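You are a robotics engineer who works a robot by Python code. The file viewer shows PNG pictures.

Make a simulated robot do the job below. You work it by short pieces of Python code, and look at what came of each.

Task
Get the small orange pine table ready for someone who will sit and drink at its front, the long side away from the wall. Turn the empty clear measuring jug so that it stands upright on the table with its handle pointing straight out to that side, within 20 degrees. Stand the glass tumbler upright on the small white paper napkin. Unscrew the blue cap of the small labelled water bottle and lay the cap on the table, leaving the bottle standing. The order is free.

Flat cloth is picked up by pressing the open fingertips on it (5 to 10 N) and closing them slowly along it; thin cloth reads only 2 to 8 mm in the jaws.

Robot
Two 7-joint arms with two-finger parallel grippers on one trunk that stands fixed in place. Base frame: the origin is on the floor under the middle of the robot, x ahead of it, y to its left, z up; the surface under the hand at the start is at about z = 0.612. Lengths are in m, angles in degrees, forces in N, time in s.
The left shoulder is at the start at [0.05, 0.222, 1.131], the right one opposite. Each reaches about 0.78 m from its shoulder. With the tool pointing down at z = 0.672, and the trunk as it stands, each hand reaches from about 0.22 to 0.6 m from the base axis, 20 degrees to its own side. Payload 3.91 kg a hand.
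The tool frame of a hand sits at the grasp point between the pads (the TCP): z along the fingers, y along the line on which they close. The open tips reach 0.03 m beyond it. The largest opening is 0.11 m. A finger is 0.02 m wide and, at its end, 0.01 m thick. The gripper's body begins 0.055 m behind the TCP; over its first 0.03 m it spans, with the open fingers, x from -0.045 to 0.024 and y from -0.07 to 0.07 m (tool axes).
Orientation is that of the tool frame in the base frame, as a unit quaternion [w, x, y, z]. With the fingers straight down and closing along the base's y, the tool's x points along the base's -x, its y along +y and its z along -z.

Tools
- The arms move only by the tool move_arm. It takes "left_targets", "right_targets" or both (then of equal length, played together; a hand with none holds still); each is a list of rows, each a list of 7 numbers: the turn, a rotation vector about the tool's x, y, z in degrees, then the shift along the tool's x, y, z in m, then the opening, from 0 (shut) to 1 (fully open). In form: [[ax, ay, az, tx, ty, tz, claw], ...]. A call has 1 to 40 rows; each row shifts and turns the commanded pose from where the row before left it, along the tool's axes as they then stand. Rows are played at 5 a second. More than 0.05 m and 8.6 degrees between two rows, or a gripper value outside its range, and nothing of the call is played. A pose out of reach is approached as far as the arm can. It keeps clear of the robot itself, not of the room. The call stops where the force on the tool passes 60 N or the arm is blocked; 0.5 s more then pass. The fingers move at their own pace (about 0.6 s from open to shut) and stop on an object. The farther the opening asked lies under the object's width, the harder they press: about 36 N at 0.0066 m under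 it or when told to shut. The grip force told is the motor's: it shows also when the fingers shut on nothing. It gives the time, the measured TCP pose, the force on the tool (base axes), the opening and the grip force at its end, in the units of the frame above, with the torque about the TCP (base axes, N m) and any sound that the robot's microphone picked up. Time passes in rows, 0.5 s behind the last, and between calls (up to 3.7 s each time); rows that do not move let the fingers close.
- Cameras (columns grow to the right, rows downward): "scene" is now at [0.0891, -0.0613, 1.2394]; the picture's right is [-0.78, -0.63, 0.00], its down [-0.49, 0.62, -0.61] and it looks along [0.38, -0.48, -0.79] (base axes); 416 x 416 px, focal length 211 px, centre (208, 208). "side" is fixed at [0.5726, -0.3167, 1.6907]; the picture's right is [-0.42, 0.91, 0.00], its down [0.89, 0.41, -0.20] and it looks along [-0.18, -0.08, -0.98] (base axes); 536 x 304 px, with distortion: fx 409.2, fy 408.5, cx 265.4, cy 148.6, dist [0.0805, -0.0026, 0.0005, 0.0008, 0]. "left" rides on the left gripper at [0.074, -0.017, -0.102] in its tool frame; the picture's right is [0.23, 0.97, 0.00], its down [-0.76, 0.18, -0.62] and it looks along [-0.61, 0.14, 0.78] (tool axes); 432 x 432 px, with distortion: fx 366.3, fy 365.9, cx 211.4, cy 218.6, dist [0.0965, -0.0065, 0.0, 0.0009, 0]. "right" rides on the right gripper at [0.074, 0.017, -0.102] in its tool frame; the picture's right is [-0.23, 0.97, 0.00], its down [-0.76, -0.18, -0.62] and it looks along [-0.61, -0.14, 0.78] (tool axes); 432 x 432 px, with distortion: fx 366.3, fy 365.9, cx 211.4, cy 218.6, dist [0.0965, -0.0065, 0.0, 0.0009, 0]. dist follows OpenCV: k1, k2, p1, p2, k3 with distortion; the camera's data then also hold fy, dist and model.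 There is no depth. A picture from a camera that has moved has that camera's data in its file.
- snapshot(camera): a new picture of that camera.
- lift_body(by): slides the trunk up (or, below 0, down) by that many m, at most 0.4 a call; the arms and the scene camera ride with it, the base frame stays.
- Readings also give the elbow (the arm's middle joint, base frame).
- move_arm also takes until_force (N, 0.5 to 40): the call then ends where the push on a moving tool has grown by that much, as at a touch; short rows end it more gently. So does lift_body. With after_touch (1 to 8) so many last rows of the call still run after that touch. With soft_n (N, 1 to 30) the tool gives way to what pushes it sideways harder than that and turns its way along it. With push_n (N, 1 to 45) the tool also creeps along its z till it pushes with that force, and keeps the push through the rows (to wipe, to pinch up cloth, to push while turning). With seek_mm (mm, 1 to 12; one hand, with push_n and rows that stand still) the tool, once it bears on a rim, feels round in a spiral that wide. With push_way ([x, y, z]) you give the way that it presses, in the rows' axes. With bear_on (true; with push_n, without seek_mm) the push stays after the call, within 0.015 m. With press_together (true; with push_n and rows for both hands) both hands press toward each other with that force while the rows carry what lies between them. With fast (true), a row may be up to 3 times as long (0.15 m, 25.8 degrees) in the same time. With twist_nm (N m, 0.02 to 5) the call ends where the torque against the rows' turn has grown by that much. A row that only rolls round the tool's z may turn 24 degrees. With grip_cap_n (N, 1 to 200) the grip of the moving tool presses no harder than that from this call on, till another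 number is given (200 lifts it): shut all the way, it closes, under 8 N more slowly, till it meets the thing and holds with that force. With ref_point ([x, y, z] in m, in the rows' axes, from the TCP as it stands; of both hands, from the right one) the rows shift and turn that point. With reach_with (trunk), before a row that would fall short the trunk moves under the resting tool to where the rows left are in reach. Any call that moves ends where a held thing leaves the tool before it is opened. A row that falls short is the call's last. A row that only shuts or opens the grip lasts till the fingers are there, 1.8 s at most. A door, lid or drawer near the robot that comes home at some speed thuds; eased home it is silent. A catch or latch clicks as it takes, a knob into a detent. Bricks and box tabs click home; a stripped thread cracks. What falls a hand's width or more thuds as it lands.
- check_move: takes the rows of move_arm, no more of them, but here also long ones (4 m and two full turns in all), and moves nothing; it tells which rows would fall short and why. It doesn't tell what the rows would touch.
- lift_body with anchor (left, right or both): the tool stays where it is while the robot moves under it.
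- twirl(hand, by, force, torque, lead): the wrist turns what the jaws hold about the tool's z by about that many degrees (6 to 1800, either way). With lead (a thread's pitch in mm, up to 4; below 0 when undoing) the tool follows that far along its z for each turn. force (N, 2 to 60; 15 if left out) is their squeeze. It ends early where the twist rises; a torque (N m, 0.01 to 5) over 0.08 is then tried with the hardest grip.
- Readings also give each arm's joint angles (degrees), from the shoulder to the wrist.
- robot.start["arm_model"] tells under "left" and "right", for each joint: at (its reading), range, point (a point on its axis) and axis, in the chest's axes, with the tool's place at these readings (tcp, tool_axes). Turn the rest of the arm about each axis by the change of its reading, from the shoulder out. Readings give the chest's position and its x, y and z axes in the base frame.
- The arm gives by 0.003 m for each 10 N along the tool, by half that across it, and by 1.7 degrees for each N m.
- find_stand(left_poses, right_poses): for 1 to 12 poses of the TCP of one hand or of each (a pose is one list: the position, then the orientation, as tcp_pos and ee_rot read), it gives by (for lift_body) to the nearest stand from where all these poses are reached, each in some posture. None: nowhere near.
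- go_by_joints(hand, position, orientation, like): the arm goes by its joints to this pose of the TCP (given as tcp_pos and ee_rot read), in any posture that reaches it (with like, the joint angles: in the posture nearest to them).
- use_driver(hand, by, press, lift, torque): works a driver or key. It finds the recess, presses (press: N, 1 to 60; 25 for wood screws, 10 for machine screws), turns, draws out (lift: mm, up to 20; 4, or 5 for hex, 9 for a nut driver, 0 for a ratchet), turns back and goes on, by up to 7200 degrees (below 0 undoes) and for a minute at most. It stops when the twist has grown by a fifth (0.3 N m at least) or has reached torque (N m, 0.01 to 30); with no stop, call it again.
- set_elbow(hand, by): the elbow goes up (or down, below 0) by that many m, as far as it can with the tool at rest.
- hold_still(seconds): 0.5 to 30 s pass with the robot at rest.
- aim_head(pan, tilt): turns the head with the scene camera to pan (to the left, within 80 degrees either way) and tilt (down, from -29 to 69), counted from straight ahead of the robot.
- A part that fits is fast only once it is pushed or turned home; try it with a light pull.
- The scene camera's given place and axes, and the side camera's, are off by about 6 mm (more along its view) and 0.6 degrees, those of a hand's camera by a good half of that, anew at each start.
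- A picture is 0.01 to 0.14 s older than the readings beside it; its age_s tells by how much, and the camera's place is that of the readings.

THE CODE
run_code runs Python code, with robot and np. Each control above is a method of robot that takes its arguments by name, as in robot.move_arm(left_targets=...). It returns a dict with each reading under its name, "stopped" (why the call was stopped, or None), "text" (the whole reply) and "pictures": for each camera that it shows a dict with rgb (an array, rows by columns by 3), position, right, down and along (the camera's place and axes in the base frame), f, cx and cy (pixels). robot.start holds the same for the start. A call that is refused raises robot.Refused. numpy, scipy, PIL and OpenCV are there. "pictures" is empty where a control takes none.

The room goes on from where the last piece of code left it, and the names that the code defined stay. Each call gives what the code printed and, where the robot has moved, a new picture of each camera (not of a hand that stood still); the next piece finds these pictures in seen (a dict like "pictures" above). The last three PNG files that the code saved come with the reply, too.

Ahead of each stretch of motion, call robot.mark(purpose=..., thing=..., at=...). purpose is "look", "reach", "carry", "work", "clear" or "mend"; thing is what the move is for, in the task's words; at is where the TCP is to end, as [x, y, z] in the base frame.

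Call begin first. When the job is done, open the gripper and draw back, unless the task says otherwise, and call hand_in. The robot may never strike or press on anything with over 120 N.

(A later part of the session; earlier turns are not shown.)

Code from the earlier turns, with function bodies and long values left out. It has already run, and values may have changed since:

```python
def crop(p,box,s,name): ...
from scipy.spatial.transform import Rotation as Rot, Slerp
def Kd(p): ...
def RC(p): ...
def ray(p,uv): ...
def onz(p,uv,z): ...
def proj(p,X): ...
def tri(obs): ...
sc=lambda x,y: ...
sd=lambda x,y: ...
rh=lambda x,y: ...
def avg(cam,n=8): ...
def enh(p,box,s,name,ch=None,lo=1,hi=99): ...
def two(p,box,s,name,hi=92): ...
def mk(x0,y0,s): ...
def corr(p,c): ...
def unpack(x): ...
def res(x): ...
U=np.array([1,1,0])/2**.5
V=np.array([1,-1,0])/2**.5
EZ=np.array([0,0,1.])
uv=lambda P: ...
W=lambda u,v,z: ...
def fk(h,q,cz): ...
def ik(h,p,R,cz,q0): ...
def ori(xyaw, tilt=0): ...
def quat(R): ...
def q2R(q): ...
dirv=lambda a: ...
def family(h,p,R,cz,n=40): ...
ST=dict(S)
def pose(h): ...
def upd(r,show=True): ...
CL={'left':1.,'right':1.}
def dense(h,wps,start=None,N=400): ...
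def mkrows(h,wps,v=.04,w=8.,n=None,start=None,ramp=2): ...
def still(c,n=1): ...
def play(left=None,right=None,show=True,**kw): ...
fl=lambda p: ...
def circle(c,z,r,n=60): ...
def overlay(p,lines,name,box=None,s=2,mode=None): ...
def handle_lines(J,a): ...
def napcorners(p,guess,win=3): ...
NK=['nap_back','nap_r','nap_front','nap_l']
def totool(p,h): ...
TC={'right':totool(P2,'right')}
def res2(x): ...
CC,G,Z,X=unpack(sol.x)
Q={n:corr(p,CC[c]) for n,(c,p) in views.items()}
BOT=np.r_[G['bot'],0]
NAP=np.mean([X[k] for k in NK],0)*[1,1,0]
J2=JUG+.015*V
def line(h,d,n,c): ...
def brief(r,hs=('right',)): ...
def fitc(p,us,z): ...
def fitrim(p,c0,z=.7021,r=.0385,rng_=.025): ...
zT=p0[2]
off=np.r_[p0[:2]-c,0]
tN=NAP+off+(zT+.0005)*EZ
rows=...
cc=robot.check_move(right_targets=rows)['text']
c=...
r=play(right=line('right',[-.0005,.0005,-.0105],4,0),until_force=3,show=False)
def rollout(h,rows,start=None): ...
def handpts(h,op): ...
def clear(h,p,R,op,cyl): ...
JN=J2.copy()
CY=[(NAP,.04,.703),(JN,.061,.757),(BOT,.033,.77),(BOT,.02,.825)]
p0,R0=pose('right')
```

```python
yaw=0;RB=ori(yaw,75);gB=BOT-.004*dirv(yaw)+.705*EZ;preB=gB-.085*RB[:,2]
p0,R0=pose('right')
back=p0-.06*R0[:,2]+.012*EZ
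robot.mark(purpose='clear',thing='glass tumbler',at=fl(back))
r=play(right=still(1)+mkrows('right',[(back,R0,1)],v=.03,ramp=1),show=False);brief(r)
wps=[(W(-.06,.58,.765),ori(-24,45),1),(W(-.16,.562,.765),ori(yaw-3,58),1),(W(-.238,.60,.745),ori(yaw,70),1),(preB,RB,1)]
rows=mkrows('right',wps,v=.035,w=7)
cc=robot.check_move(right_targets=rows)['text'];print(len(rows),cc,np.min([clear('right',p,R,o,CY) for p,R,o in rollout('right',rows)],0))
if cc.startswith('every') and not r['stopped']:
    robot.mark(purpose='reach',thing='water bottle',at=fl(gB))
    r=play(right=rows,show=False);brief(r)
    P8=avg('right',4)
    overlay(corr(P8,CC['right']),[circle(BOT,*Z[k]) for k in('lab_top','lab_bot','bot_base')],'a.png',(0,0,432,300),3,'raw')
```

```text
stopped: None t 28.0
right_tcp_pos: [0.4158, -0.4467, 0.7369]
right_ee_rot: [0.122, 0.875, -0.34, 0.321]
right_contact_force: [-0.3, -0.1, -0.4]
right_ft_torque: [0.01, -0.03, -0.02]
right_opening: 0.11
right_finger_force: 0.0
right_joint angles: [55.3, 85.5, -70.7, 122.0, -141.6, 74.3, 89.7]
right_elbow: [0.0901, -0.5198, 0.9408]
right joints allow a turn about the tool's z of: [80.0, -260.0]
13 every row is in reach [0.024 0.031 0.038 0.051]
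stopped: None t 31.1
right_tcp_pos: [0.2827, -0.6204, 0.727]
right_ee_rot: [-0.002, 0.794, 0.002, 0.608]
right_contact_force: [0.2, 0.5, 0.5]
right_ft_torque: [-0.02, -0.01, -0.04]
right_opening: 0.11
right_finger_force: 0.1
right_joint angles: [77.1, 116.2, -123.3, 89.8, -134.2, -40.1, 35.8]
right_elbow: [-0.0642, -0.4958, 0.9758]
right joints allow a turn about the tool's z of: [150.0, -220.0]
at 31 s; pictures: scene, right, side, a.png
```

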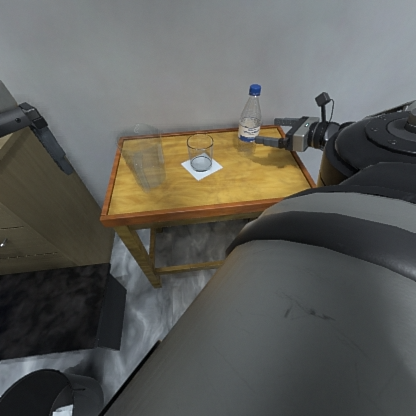

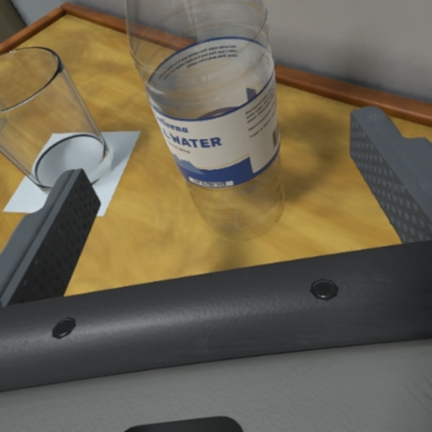

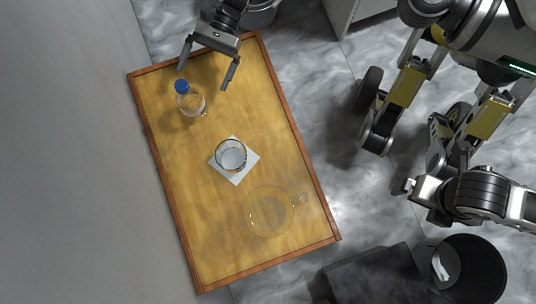

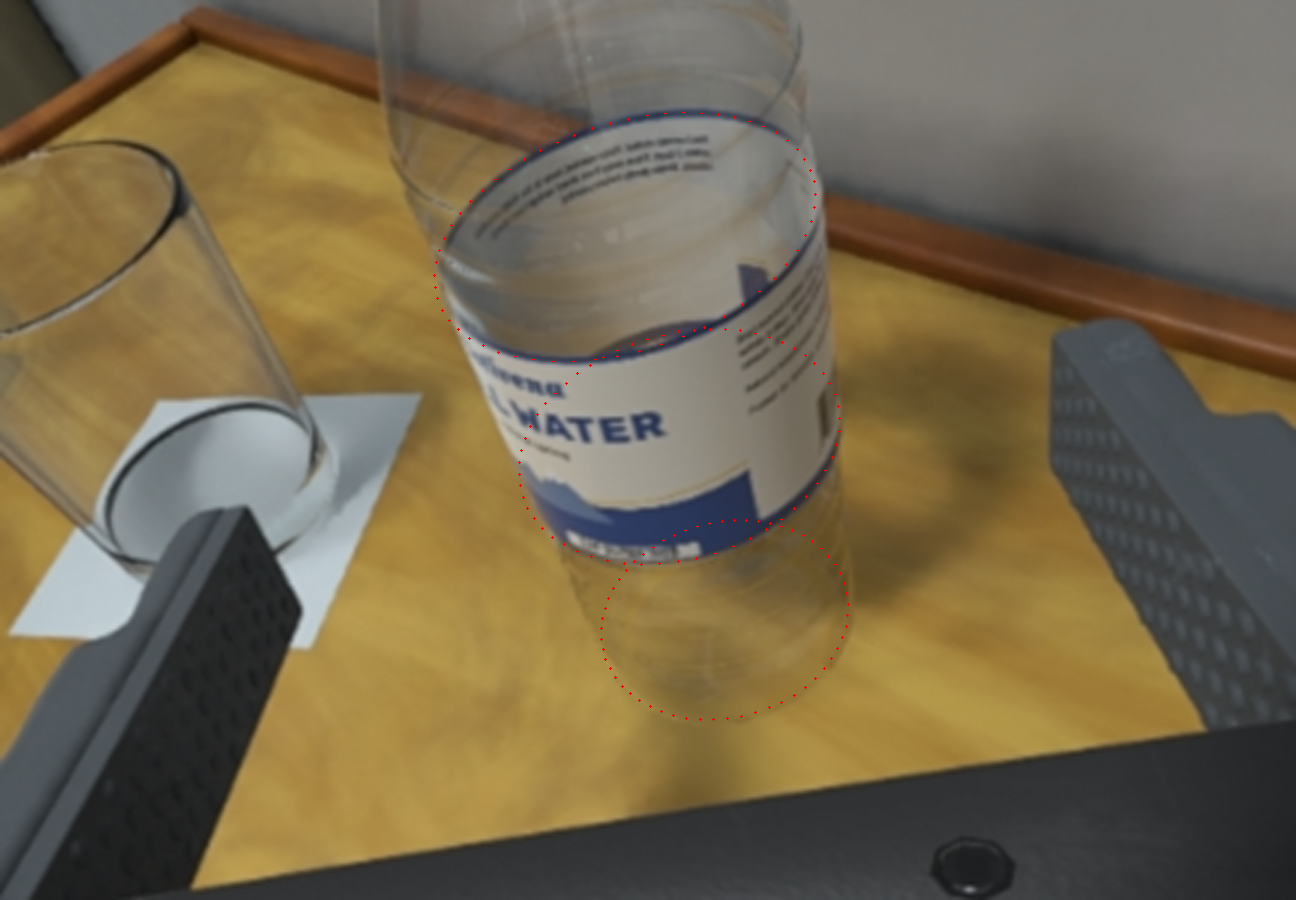

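```python
SC8=avg('scene',6)
BOT=BOT+[0,-.0006,0];gB=BOT-.003*dirv(yaw)+.705*EZ
rows=mkrows('right',[(gB,RB,1)],v=.025)+still(0)
r=play(right=rows,grip_cap_n=32,show=False);brief(r)
P9=avg('right',4)
overlay(corr(P9,CC['right']),[circle(BOT,*Z[k]) for k in('lab_top','lab_bot','bot_base')],'a.png',(0,0,432,300),3,'raw')
overlay(corr(avg('scene',6),CC['scene']),[circle(BOT,*Z[k],30) for k in('lab_top','lab_bot','bot_base','cap_top','cap_bot')],'b.png',(220,70,320,165),9,'raw')
```

```text
stopped: None t 34.1
right_tcp_pos: [0.3661, -0.6237, 0.7055]
right_ee_rot: [0.001, 0.793, -0.001, 0.609]
right_contact_force: [-1.2, 0.4, 1.0]
right_ft_torque: [-0.03, 0.01, 0.02]
right_opening: 0.0611
right_finger_force: 33.8
right_joint angles: [82.4, 101.7, -128.3, 81.4, -122.8, -36.5, 30.6]
right_elbow: [0.006, -0.5161, 0.9539]
right joints allow a turn about the tool's z of: [140.0, -220.0]
at 34 s; pictures: scene, right, side, a.png, b.png
```

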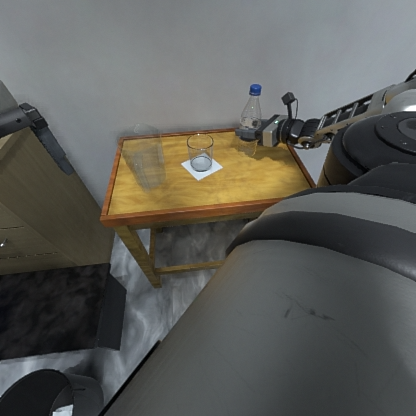

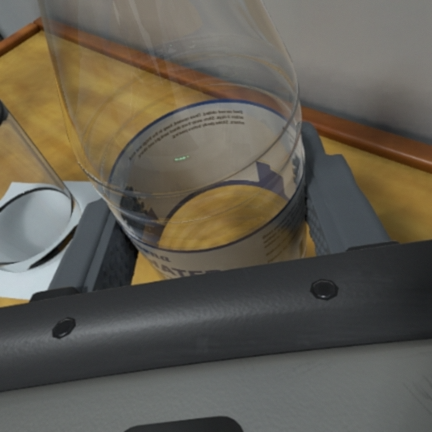

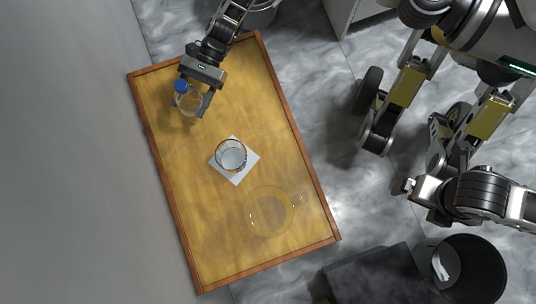

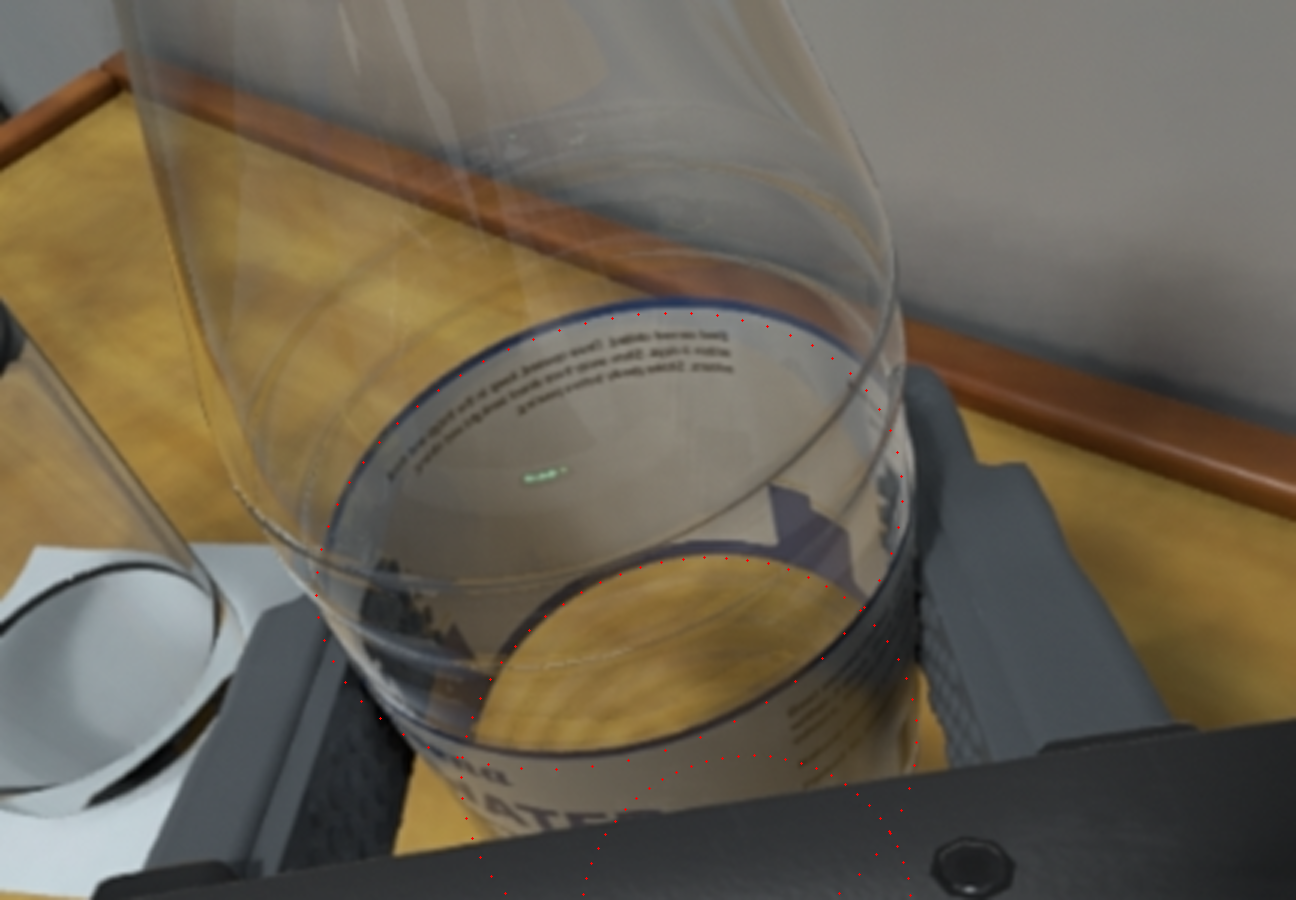

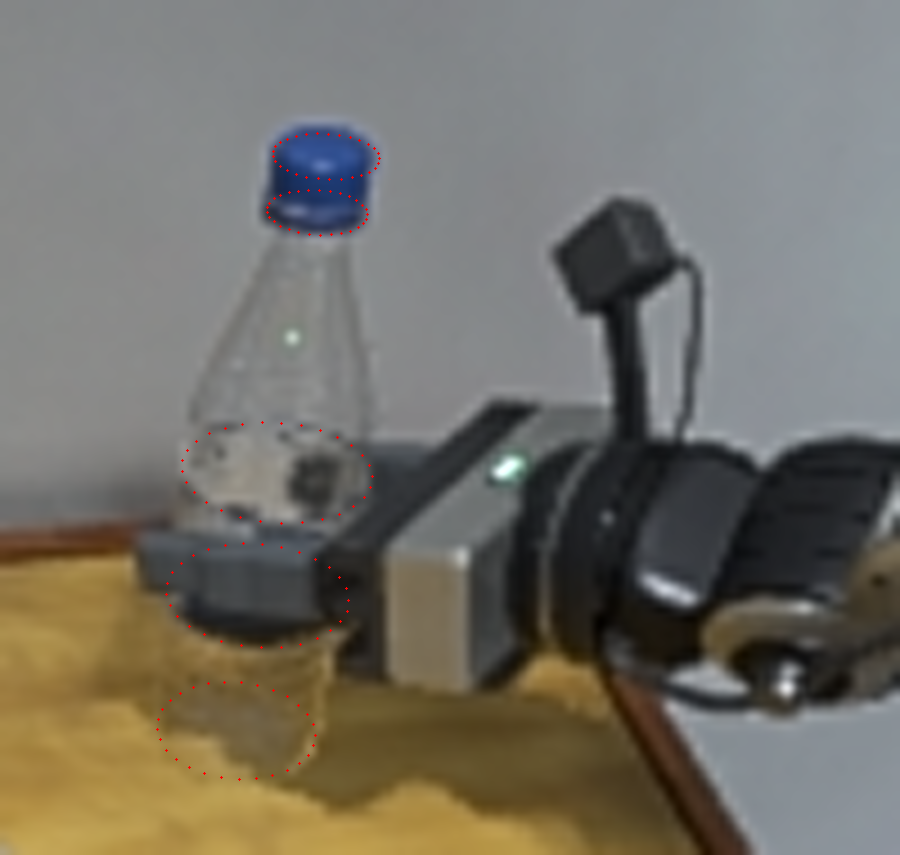

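```python
pB0,RB0=pose('right')
BOT0=np.array([.3688,-.6237,0])
capT=RB0.T@(BOT0+.8245*EZ-pB0); axT=RB0.T@EZ   # cap top and bottle axis in the right tool frame
Rz=lambda a:Rot.from_euler('z',a,degrees=True).as_matrix()
pM=W(.08,.40,pB0[2]+.028);RM=Rz(55)@RB0
capM=pM+RM@capT
wR=[(pB0+.025*EZ-.003*V,RB0,0),(W(-.155,.62,pB0[2]+.04),Rz(14)@RB0,0),(W(-.07,.50,pB0[2]+.04),Rz(36)@RB0,0),(pM,RM,0)]
rowsR=mkrows('right',wR,v=.033,w=6)
RL=ori(120)
rowsL=mkrows('left',[([.375,-.13,.925],ori(152),.8),(capM+.063*EZ,RL,.55)],n=len(rowsR))
cc=robot.check_move(right_targets=rowsR,left_targets=rowsL)['text'];print(len(rowsR),cc,capM)
print(np.min([clear('right',p,R,.58,CY[:2]) for p,R,o in rollout('right',rowsR)],0))
q=np.array(ST['left_joint angles'])
for p,R in [(capM+.063*EZ,RL),(capM+.018*EZ,RL)]:
    q,e=ik('left',p,R,.961,q);print(q.round(),e,fk('left',q,.961)[2][3])
# the later cap placing, checked ahead
for (u_,v_) in((.03,.515),(.225,.515)):
  for t in(15,20,25,30):
    c_=W(u_,v_,.62);d=c_-[.05,.222,0];a=np.degrees(np.arctan2(d[1],d[0]));R=ori(a+180,-t);p=c_-.026*R[:,2]
    print(u_,t,[ (round(ik('left',p,R,cz,q)[1],1),ik('left',p,R,cz,q)[0].round()) for cz in(.961,.9)])
```

```text
16 left hand would fall short: row 13, 14, 15, 16 (row 13: joint 2 at its end (1 is at the shoulder); short by 0.004 m and 1.0 degrees; no clear posture reaches the last pose from here; it does with the tool turned by [-13.0, -7.0, 0.0] degrees about the base axes; with reach_with the robot looks for a place from which the rows are in reach) [ 0.341  -0.2241  0.8525]
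[0.061 0.107]
[ 116.  -23.  -90.   60.  -64.   91. -156.] 23.983948511606688 [0.2882 0.0875 1.0797]
[ 109.  -23.  -90.   63.  -71.   89. -153.] 21.647300666729468 [0.3018 0.0875 1.0473]
0.03 15 [(np.float64(86.0), array([  65.,  -23.,  -90.,   60., -122.,   65., -154.])), (np.float64(83.1), array([  75.,  -23.,  -90.,   63., -112.,   68., -152.]))]
0.03 20 [(np.float64(72.5), array([  64.,  -23.,  -90.,   61., -125.,   62., -153.])), (np.float64(69.6), array([  74.,  -23.,  -90.,   64., -116.,   65., -150.]))]
0.03 25 [(np.float64(59.5), array([  62.,  -23.,  -90.,   61., -130.,   59., -152.])), (np.float64(56.6), array([  72.,  -23.,  -90.,   65., -121.,   62., -149.]))]
0.03 30 [(np.float64(47.0), array([  60.,  -23.,  -90.,   61., -134.,   56., -150.])), (np.float64(44.0), array([  71.,  -23.,  -90.,   65., -126.,   60., -147.]))]
0.225 15 [(np.float64(23.2), array([  73.,  -23.,  -90.,   35., -110.,   64., -162.])), (np.float64(16.1), array([  80.,  -23.,  -90.,   37., -103.,   69., -161.]))]
0.225 20 [(np.float64(9.2), array([  72.,  -23.,  -90.,   35., -113.,   61., -160.])), (np.float64(1.7), array([  80.,  -23.,  -90.,   38., -106.,   66., -159.]))]
0.225 25 [(np.float64(0.0), array([  79.,  -23., -111.,   39.,  -94.,   49., -154.])), (np.float64(0.0), array([  87.,  -20., -108.,   47.,  -93.,   54., -151.]))]
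0.225 30 [(np.float64(0.0), array([  80.,  -19., -112.,   48., -102.,   43., -144.])), (np.float64(0.0), array([  88.,  -16., -108.,   55., -100.,   49., -143.]))]
at 34 s; pictures: scene, side
```

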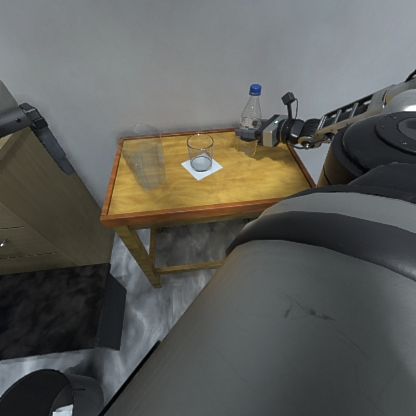

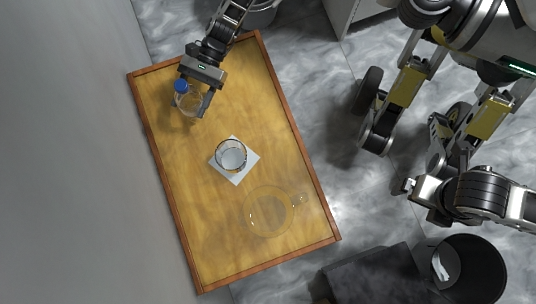

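```python
pM=np.array([.395,-.16,pB0[2]+.024]);RM=Rz(62)@RB0
capM=pM+RM@capT
wR=[(pB0+.025*EZ-.003*V,RB0,0),(W(-.155,.62,pB0[2]+.04),Rz(13)@RB0,0),(W(-.07,.495,pB0[2]+.04),Rz(33)@RB0,0),(W(.05,.415,pB0[2]+.03),Rz(50)@RB0,0),(pM,RM,0)]
rowsR=mkrows('right',wR,v=.035,w=6)
RL=ori(180)
rowsL=mkrows('left',[([.398,-.09,.912],RL,.85),(capM+.063*EZ,RL,.55)],n=8)
rowsL=still(1,len(rowsR)-8)+rowsL
cc=robot.check_move(right_targets=rowsR,left_targets=rowsL)['text'];print(len(rowsR),cc,capM,uv(capM))
HD=[(JN+r_*dirv(135),.012,.75) for r_ in(.066,.077,.088)]
print(np.min([clear('right',p,R,.58,CY[:2]+HD) for p,R,o in rollout('right',rowsR)],0))
q=np.array(ST['left_joint angles'])
for p,R in [(capM+.063*EZ,RL),(capM+.018*EZ,RL)]:
    q,e=ik('left',p,R,.961,q);print(q.round(),e,fk('left',q,.961)[2][3])
q[6]=20
for a in(-42,-52,-62):
  for t in(20,23,26):
    c_=W(.215,.508,.62);R=ori(a,t);p=c_-.033*R[:,2]
    print(a,t,[ (float(round(ik('left',p,R,cz,q)[1],1)),ik('left',p,R,cz,q)[0].round()) for cz in(.961,.9)],clear('left',p,R,.4,CY[1:2]+HD))
```

```text
18 every row is in reach [ 0.3963 -0.1576  0.8485] [0.1688 0.3917]
[0.064 0.074 0.06  0.049 0.039]
[ 106.  -18.  -80.   57.  -80.  102. -102.] 0.0021032077419424716 [0.3164 0.1126 1.0386]
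[ 101.  -16.  -84.   62.  -82.   98. -101.] 0.0004001057939380834 [0.3245 0.119  1.0153]
-42 20 [(2.0, array([  72.,  -23.,  -90.,   38., -113.,   62.,   22.])), (0.0, array([  83.,  -21.,  -96.,   44., -100.,   65.,   26.]))] [0.033 0.033 0.022 0.011]
-42 23 [(0.0, array([  76.,  -21., -100.,   43., -106.,   56.,   28.])), (0.0, array([  83.,  -18.,  -96.,   50., -104.,   62.,   30.]))] [0.038 0.038 0.027 0.016]
-42 26 [(0.0, array([  76.,  -18., -101.,   48., -110.,   54.,   32.])), (0.0, array([  82.,  -16.,  -97.,   55., -108.,   60.,   34.]))] [0.043 0.042 0.031 0.02 ]
-52 20 [(0.1, array([  73.,  -23.,  -91.,   35., -106.,   61.,    9.])), (0.0, array([ 83., -20., -95.,  43., -98.,  64.,  13.]))] [0.025 0.044 0.034 0.023]
-52 23 [(0.0, array([  75.,  -20.,  -98.,   42., -102.,   55.,   14.])), (0.0, array([  82.,  -17.,  -95.,   49., -101.,   61.,   17.]))] [0.031 0.044 0.037 0.028]
-52 26 [(0.0, array([  75.,  -17.,  -99.,   48., -106.,   52.,   18.])), (0.0, array([  82.,  -14.,  -95.,   54., -104.,   58.,   20.]))] [0.038 0.044 0.038 0.032]
-62 20 [(0.6, array([  73.,  -23.,  -90.,   33., -102.,   60.,   -6.])), (0.0, array([ 82., -20., -93.,  41., -95.,  64.,  -1.]))] [0.02  0.047 0.04  0.035]
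-62 23 [(0.0, array([ 75., -19., -96.,  39., -98.,  55.,  -2.])), (0.0, array([ 81., -17., -93.,  47., -97.,  61.,   2.]))] [0.027 0.048 0.041 0.035]
-62 26 [(0.0, array([  74.,  -16.,  -96.,   45., -100.,   52.,    1.])), (0.0, array([ 81., -14., -93.,  52., -99.,  58.,   5.]))] [0.034 0.048 0.041 0.035]
at 34 s; pictures: scene, side
```

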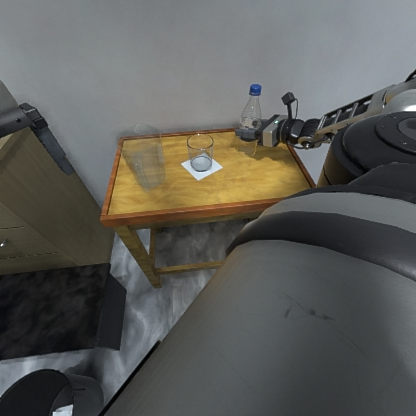

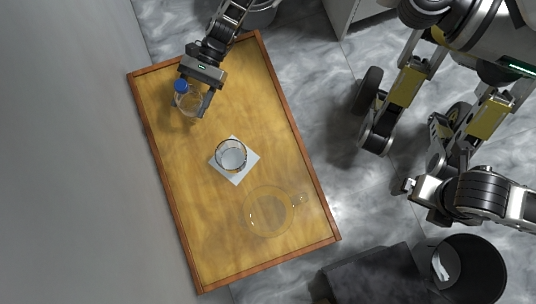

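```python
robot.mark(purpose='carry',thing='water bottle',at=fl(pM))
r=play(left=rowsL,right=rowsR,show=False);brief(r,('left','right'))
L1=avg('left',5);SC10=avg('scene',5);P10=avg('right',3)
pr,Rr=pose('right');capM=pr+Rr@capT;print(capM,Rr@axT)
TC['left']=totool(L1,'left')
pl,Rl=pose('left');w=ST['left_opening']/2
tips=np.array([pl+Rl@[a,b,.03] for a in(-.01,.01) for b in(-w,w)])
overlay(L1,[circle(capM,capM[2],.0155),circle(capM,capM[2]-.0165,.0155),tips],'a.png',(100,0,340,220),5,'raw')
overlay(corr(SC10,CC['scene']),[circle(capM,capM[2],.0155,30),circle(capM,capM[2]-.0165,.0155,30),tips],'b.png',(40,90,200,290),5,'raw')
```

```text
stopped: None t 38.3
left_tcp_pos: [0.3967, -0.1572, 0.9115]
left_ee_rot: [-0.001, -0.001, 1.0, 0.001]
left_contact_force: [-1.0, -0.4, 0.0]
left_ft_torque: [-0.01, -0.02, -0.02]
left_opening: 0.0598
left_finger_force: 0.0
left_joint angles: [106.4, -17.6, -81.7, 57.3, -78.4, 101.0, -102.7]
left_elbow: [0.3179, 0.114, 1.0455]
right_tcp_pos: [0.3944, -0.1618, 0.7282]
right_ee_rot: [-0.313, 0.68, 0.407, 0.523]
right_contact_force: [-1.1, -0.1, -1.0]
right_ft_torque: [0.0, 0.02, 0.01]
right_opening: 0.0611
right_finger_force: 34.0
right_joint angles: [67.6, 75.2, -105.1, 118.7, -154.5, -17.1, 35.4]
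right_elbow: [0.1375, -0.5006, 0.9187]
left joints allow a turn about the tool's z of: [70.0, -280.0]
right joints allow a turn about the tool's z of: [160.0, -210.0]
[ 0.3956 -0.1596  0.8472] [-0.0004 -0.0014  1.    ]
at 38 s; pictures: scene, right, left, side, a.png, b.png
```

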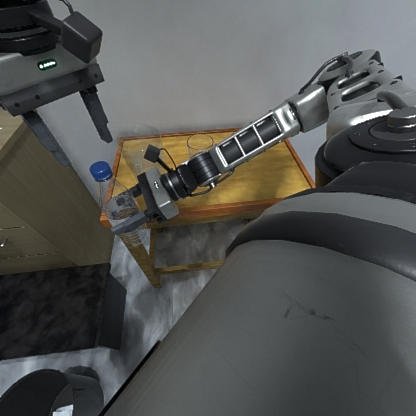

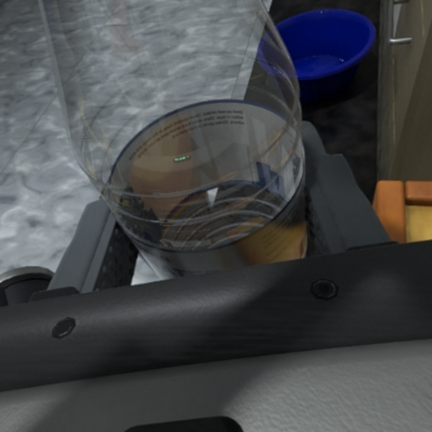

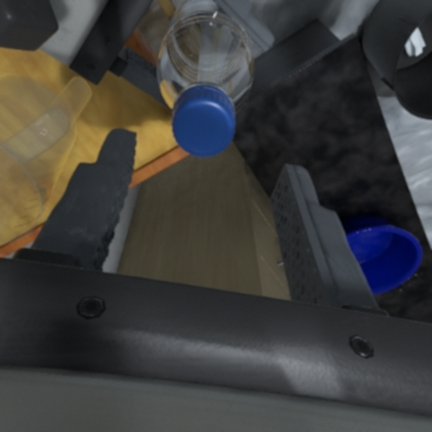

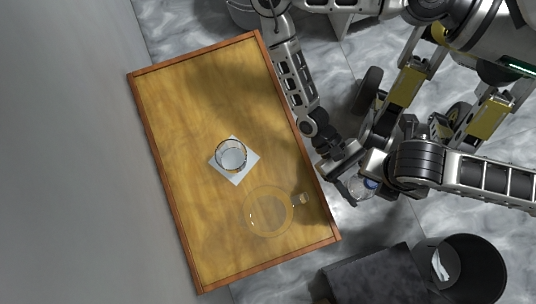

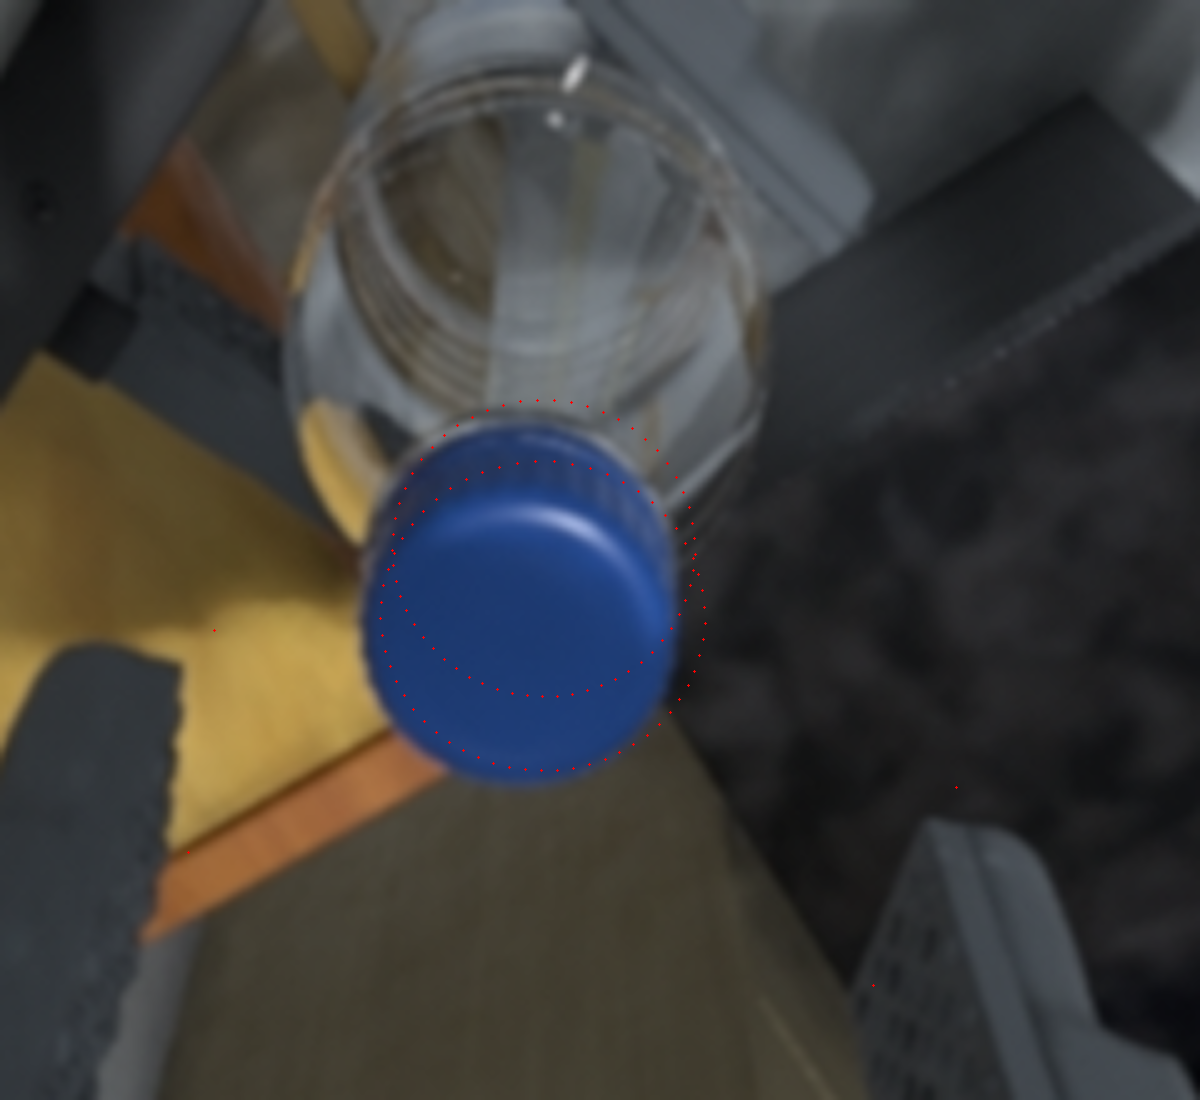

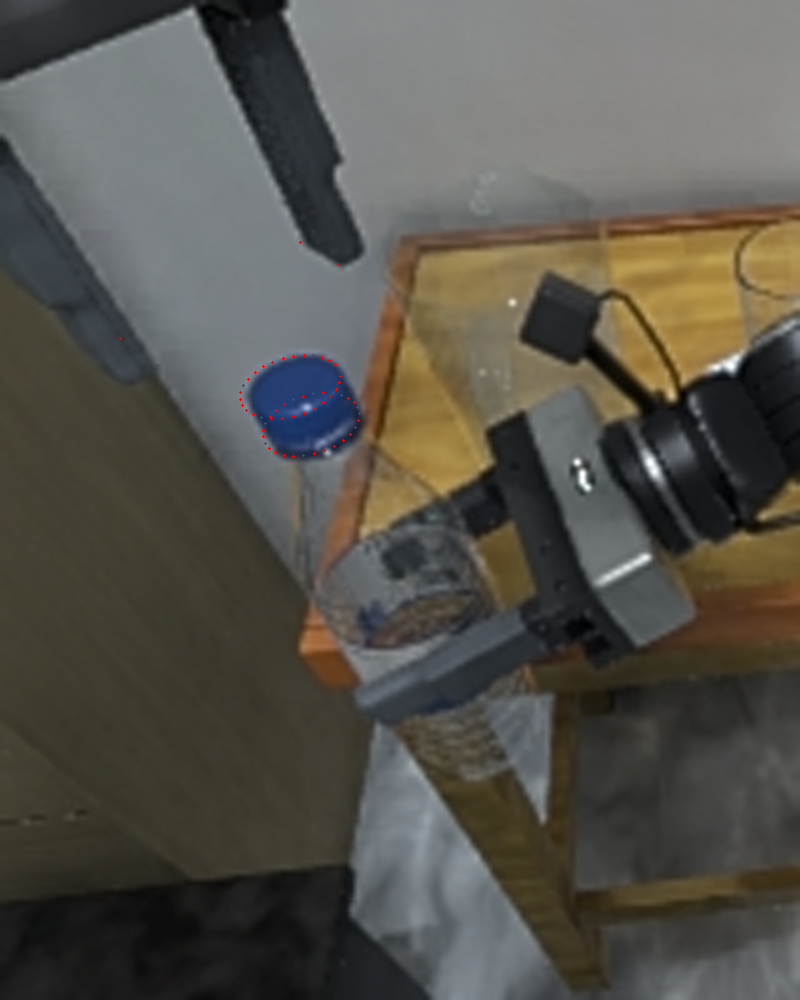

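```python
gC=capM+(.03-.0127)*EZ
robot.mark(purpose='reach',thing='blue cap',at=fl(gC))
r=play(left=mkrows('left',[(gC,RL,.38)],v=.02),show=False);brief(r,('left','right'))
L2=avg('left',5);SC11=avg('scene',5)
pr,Rr=pose('right');capM=pr+Rr@capT;print(capM)
pl,Rl=pose('left');w=ST['left_opening']/2
tips=np.array([pl+Rl@[a,b,.03] for a in(-.01,.01) for b in(-w,w)])
CC['left']=np.array([0,0,0,.0023,-.0025,0])
overlay(corr(L2,CC['left']),[circle(capM,capM[2],.015),circle(capM,capM[2]-.0165,.015),tips],'a.png',(100,60,340,280),5,'raw')
overlay(corr(SC11,CC['scene']),[circle(capM,capM[2],.0155,30),circle(capM,capM[2]-.0165,.0155,30),tips],'b.png',(55,125,145,205),11,'raw')
```

```text
stopped: None t 39.9
left_tcp_pos: [0.3952, -0.1597, 0.8656]
left_ee_rot: [0.003, 0.0, 1.0, -0.003]
left_contact_force: [0.6, 0.8, 0.6]
left_ft_torque: [0.03, -0.03, 0.01]
left_opening: 0.041
left_finger_force: 0.1
left_joint angles: [101.5, -16.4, -85.1, 62.3, -81.1, 96.1, -100.2]
left_elbow: [0.3209, 0.1184, 1.0177]
right_tcp_pos: [0.3942, -0.1619, 0.7283]
right_ee_rot: [-0.313, 0.68, 0.407, 0.523]
right_contact_force: [-0.2, 0.0, -1.4]
right_ft_torque: [0.0, -0.02, -0.02]
right_opening: 0.0611
right_finger_force: 34.1
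right_joint angles: [67.5, 75.2, -105.0, 118.7, -154.5, -17.1, 35.4]
right_elbow: [0.1375, -0.5006, 0.9187]
left joints allow a turn about the tool's z of: [70.0, -280.0]
[ 0.3954 -0.1597  0.8473]
at 40 s; pictures: scene, left, side, a.png, b.png
```

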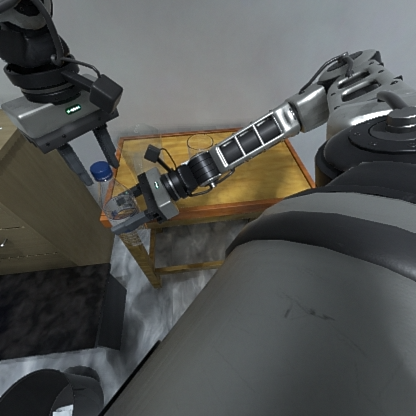

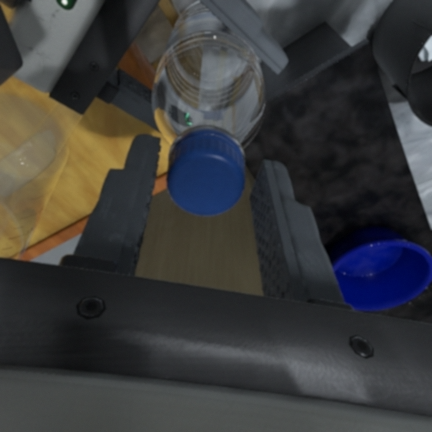

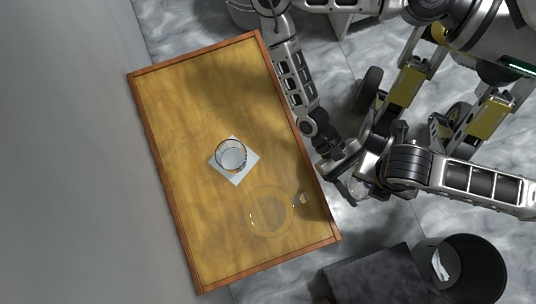

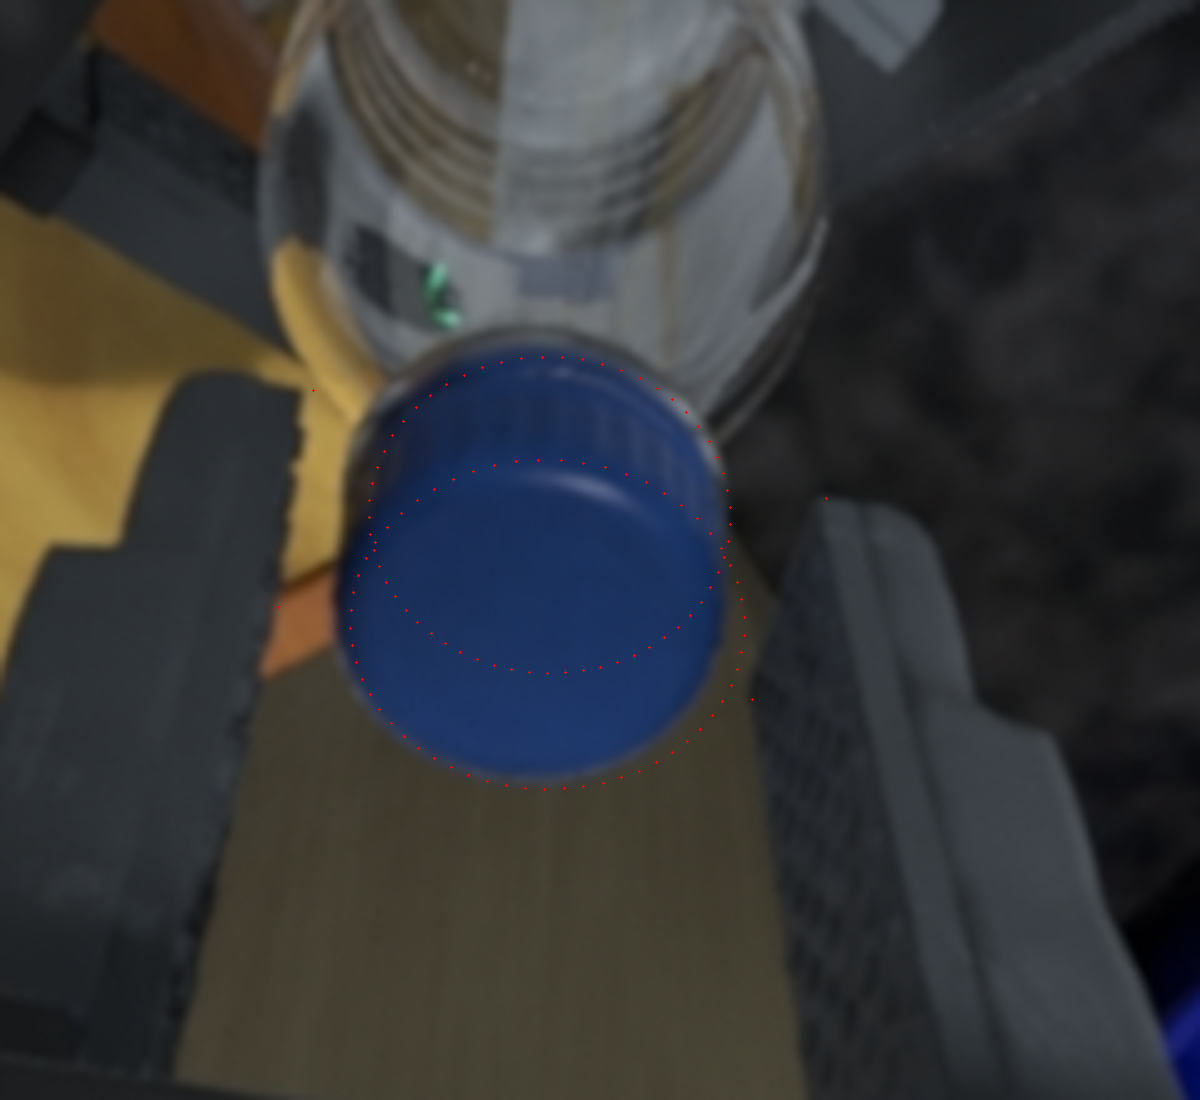

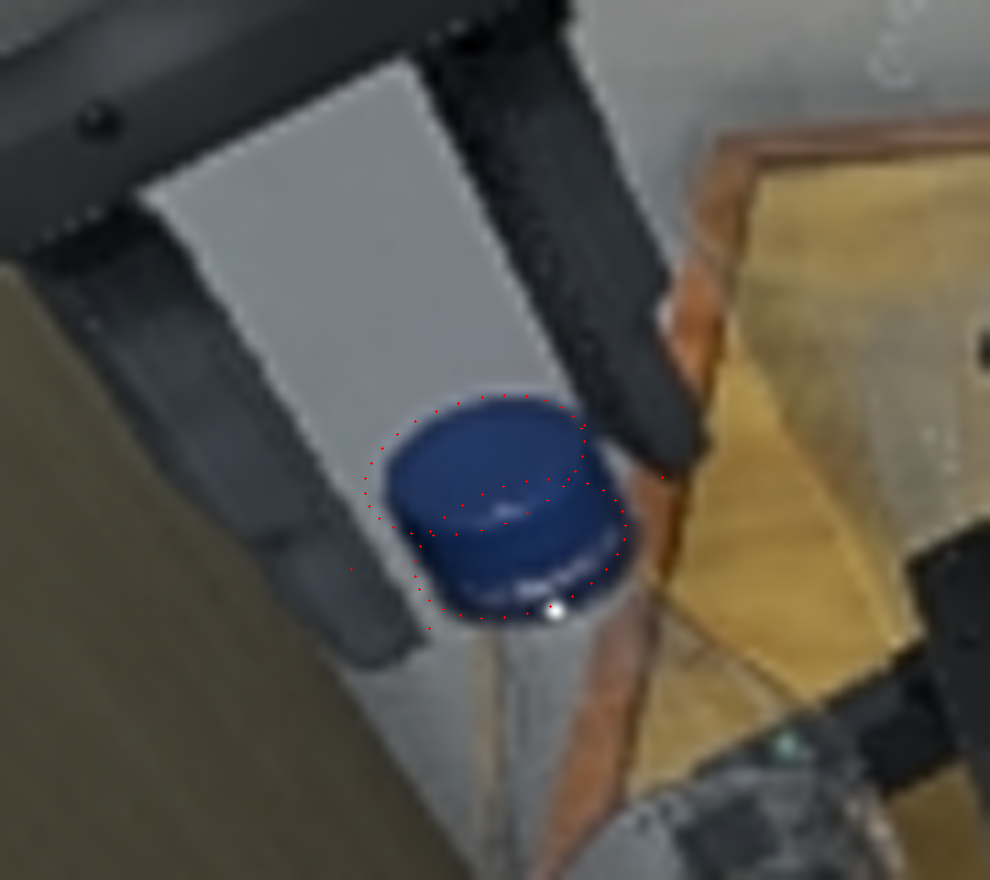

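```python
robot.mark(purpose='work',thing='blue cap',at=fl(gC))
r=play(left=line('left',[-.0003,-.001,-.0006],1,0)+still(0),show=False);brief(r,('left','right'))
print()
if not r['stopped']:
    r=upd(robot.twirl(hand='left',by=-360,force=25,torque=1.5,lead=-3),False);brief(r,('left','right'))
L3=avg('left',3);SC12=avg('scene',5)
crop(L3,(100,60,340,280),4,'a.png');crop(SC12,(55,125,145,205),10,'b.png')
```

```text
stopped: None t 40.4
left_tcp_pos: [0.3957, -0.16, 0.864]
left_ee_rot: [0.003, -0.002, 1.0, -0.003]
left_contact_force: [0.7, 0.4, 2.8]
left_ft_torque: [0.0, -0.05, -0.02]
left_opening: 0.0307
left_finger_force: 35.8
left_joint angles: [101.5, -16.4, -85.1, 62.4, -81.2, 96.0, -100.1]
left_elbow: [0.3209, 0.1184, 1.0177]
right_tcp_pos: [0.3939, -0.162, 0.728]
right_ee_rot: [-0.314, 0.678, 0.408, 0.524]
right_contact_force: [-1.4, -0.1, -2.7]
right_ft_torque: [0.03, -0.17, 0.0]
right_opening: 0.0611
right_finger_force: 33.7
right_joint angles: [67.3, 75.2, -104.9, 118.7, -154.3, -17.2, 34.9]
right_elbow: [0.1369, -0.5034, 0.9185]
left joints allow a turn about the tool's z of: [70.0, -280.0]

stopped: it has come off its thread and is still held t 55.1
left_tcp_pos: [0.3946, -0.1584, 0.8728]
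left_ee_rot: [0.002, 1.0, -0.002, -0.003]
left_contact_force: [-0.3, 0.0, -0.1]
left_ft_torque: [-0.02, 0.0, -0.01]
left_opening: 0.0307
left_finger_force: 21.3
left_joint angles: [108.1, -16.6, -92.4, 61.2, -71.0, 91.6, 77.6]
left_elbow: [0.3157, 0.12, 1.0474]
right_tcp_pos: [0.3947, -0.16, 0.727]
right_ee_rot: [-0.312, 0.68, 0.408, 0.524]
right_contact_force: [0.3, 0.3, -0.3]
right_ft_torque: [0.0, 0.0, 0.0]
right_opening: 0.0611
right_finger_force: 33.8
right_joint angles: [68.0, 75.3, -105.2, 119.0, -154.8, -16.8, 35.7]
right_elbow: [0.1329, -0.5072, 0.9214]
fingers rolled: -360.0
strokes: 3
stopped: it has come off its thread and is still held
at 55 s; pictures: scene, left, side, a.png, b.png
```

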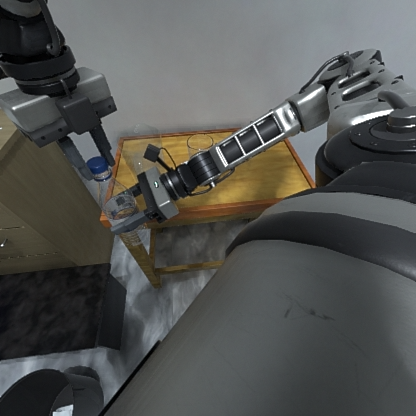

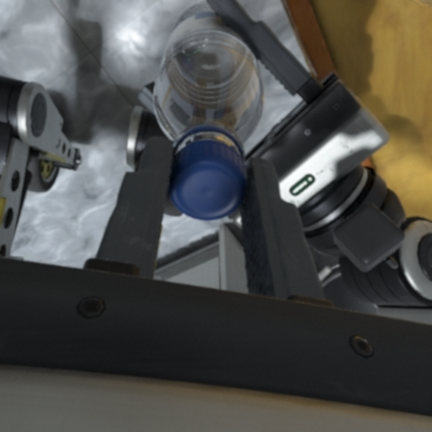

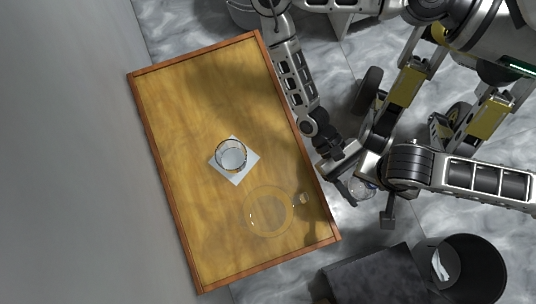

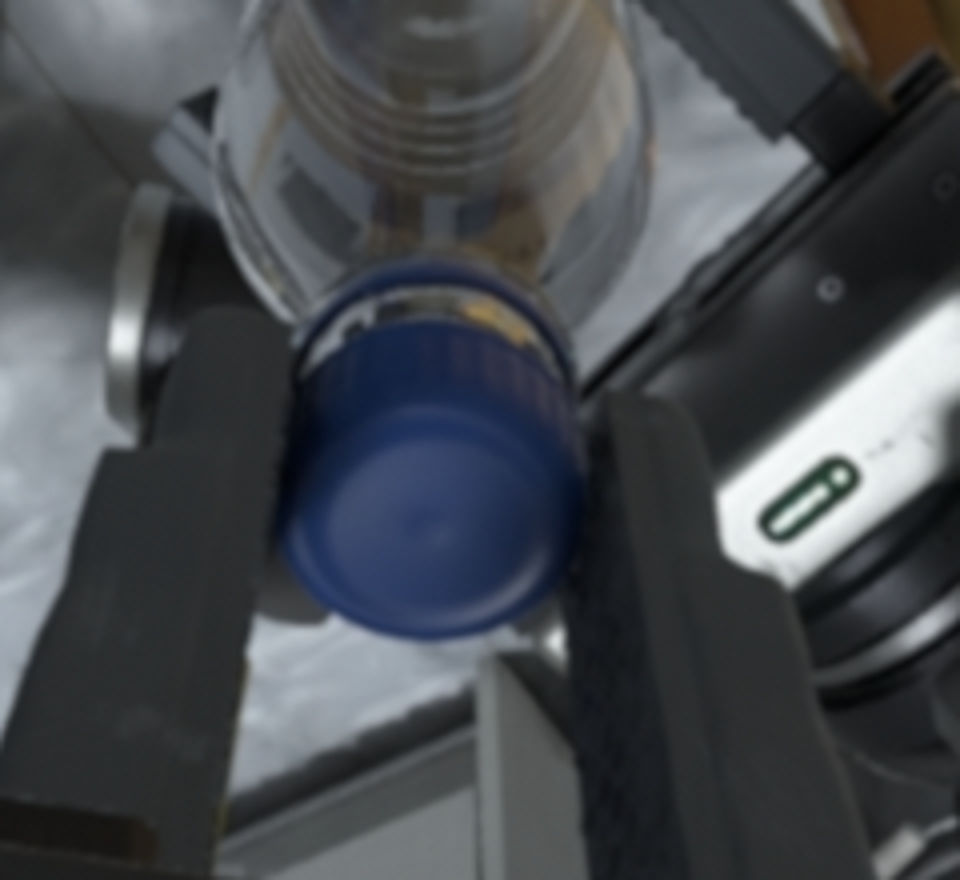

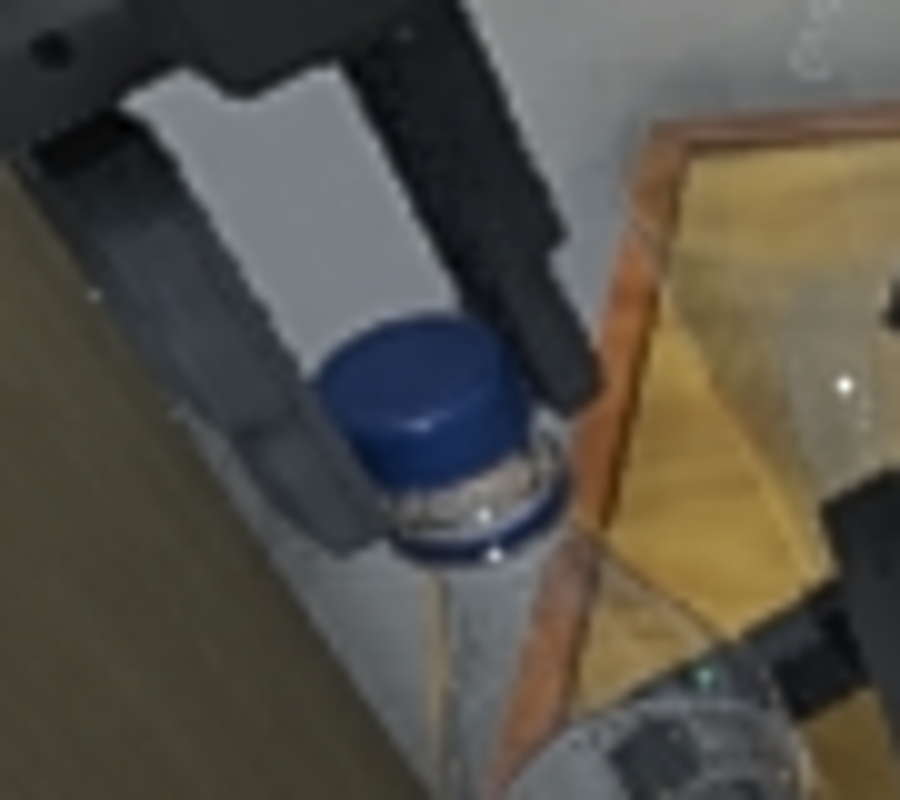

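```python
CL['left']=0
print('inner corner',uv(onz(Q['side0'],sd(879,866),.62)),'outer',uv(X['tab_FL']))
pl,Rl=pose('left');upC=pl+.025*EZ
RP=ori(-55,22);cP=W(.212,.513,.612+.0155*np.sin(np.radians(22)))  # middle of the cap's open end
pP=cP-.0305*RP[:,2]
wR=[(W(.05,.415,pB0[2]+.03),Rz(50)@RB0,0),(W(-.07,.495,pB0[2]+.04),Rz(33)@RB0,0),(W(-.155,.62,pB0[2]+.038),Rz(13)@RB0,0),(pB0+.02*EZ-.003*V,RB0,0),(pB0+.007*EZ,RB0,0)]
rowsR=mkrows('right',wR,v=.035,w=6)
rowsL=mkrows('left',[(W(.195,.42,.885),ori(-22,8),0),(W(.215,.465,.79),ori(-48,19),0),(pP+.06*EZ-.004*V,RP,0),(pP+.018*EZ,RP,0)],n=len(rowsR),start=(upC,Rl))
for (a,Ra,_),(b,Rb,_) in zip(rollout('left',rowsL,(upC,Rl)),rollout('right',rowsR)):
    ct=b+Rb@capT;print(uv(a).round(3),a[2].round(3),clear('left',a,Ra,.3,[CY[1],HD[2],(ct,.017,ct[2]),(ct,.05,ct[2]-.06)]))
crop(robot.snapshot(camera='right')['pictures']['right'],(0,0,432,300),2,'a.png')
robot.mark(purpose='carry',thing='blue cap',at=fl(pP))
r=play(left=line('left',[0,0,.025],3,0),until_force=7,show=False);brief(r,('left','right'))
print(robot.check_move(left_targets=rowsL,right_targets=rowsR)['text'])
crop(avg('scene',4),(55,115,145,205),10,'b.png')
```

```text
inner corner [0.2576 0.4765] outer [0.2682 0.4626]
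[0.169 0.393] 0.898 [0.175 0.153 0.021 0.081]
[0.173 0.398] 0.897 [0.172 0.15  0.019 0.078]
[0.18  0.404] 0.895 [0.167 0.146 0.04  0.074]
[0.186 0.411] 0.891 [0.161 0.141 0.075 0.08 ]
[0.192 0.417] 0.887 [0.155 0.135 0.099 0.1  ]
[0.198 0.423] 0.881 [0.147 0.129 0.121 0.127]
[0.203 0.431] 0.87 [0.136 0.117 0.15  0.155]
[0.207 0.439] 0.853 [0.121 0.102 0.179 0.173]
[0.21  0.448] 0.832 [0.105 0.084 0.206 0.192]
[0.213 0.457] 0.81 [0.09  0.067 0.233 0.211]
[0.215 0.466] 0.788 [0.079 0.054 0.261 0.232]
[0.216 0.477] 0.764 [0.069 0.046 0.287 0.254]
[0.215 0.488] 0.74 [0.059 0.038 0.311 0.278]
[0.214 0.496] 0.716 [0.051 0.033 0.335 0.302]
[0.214 0.5  ] 0.69 [0.048 0.026 0.359 0.326]
[0.214 0.501] 0.673 [0.043 0.024 0.369 0.336]
[0.214 0.502] 0.664 [0.036 0.024 0.37  0.337]
stopped: None t 56.6
left_tcp_pos: [0.3954, -0.1588, 0.8954]
left_ee_rot: [0.002, 1.0, -0.002, -0.003]
left_contact_force: [-0.3, 0.1, -0.4]
left_ft_torque: [0.01, 0.03, -0.03]
left_opening: 0.0302
left_finger_force: 35.2
left_joint angles: [110.4, -16.9, -90.6, 59.3, -69.7, 94.2, 76.7]
left_elbow: [0.3104, 0.1153, 1.0614]
right_tcp_pos: [0.3947, -0.1599, 0.727]
right_ee_rot: [-0.312, 0.68, 0.408, 0.524]
right_contact_force: [0.4, 0.5, 0.0]
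right_ft_torque: [0.07, 0.02, -0.02]
right_opening: 0.0611
right_finger_force: 34.2
right_joint angles: [68.0, 75.3, -105.2, 119.0, -154.8, -16.8, 35.7]
right_elbow: [0.1329, -0.5072, 0.9214]
left joints allow a turn about the tool's z of: [250.0, -100.0]
every row is in reach
at 57 s; pictures: scene, left, side, a.png, b.png
```

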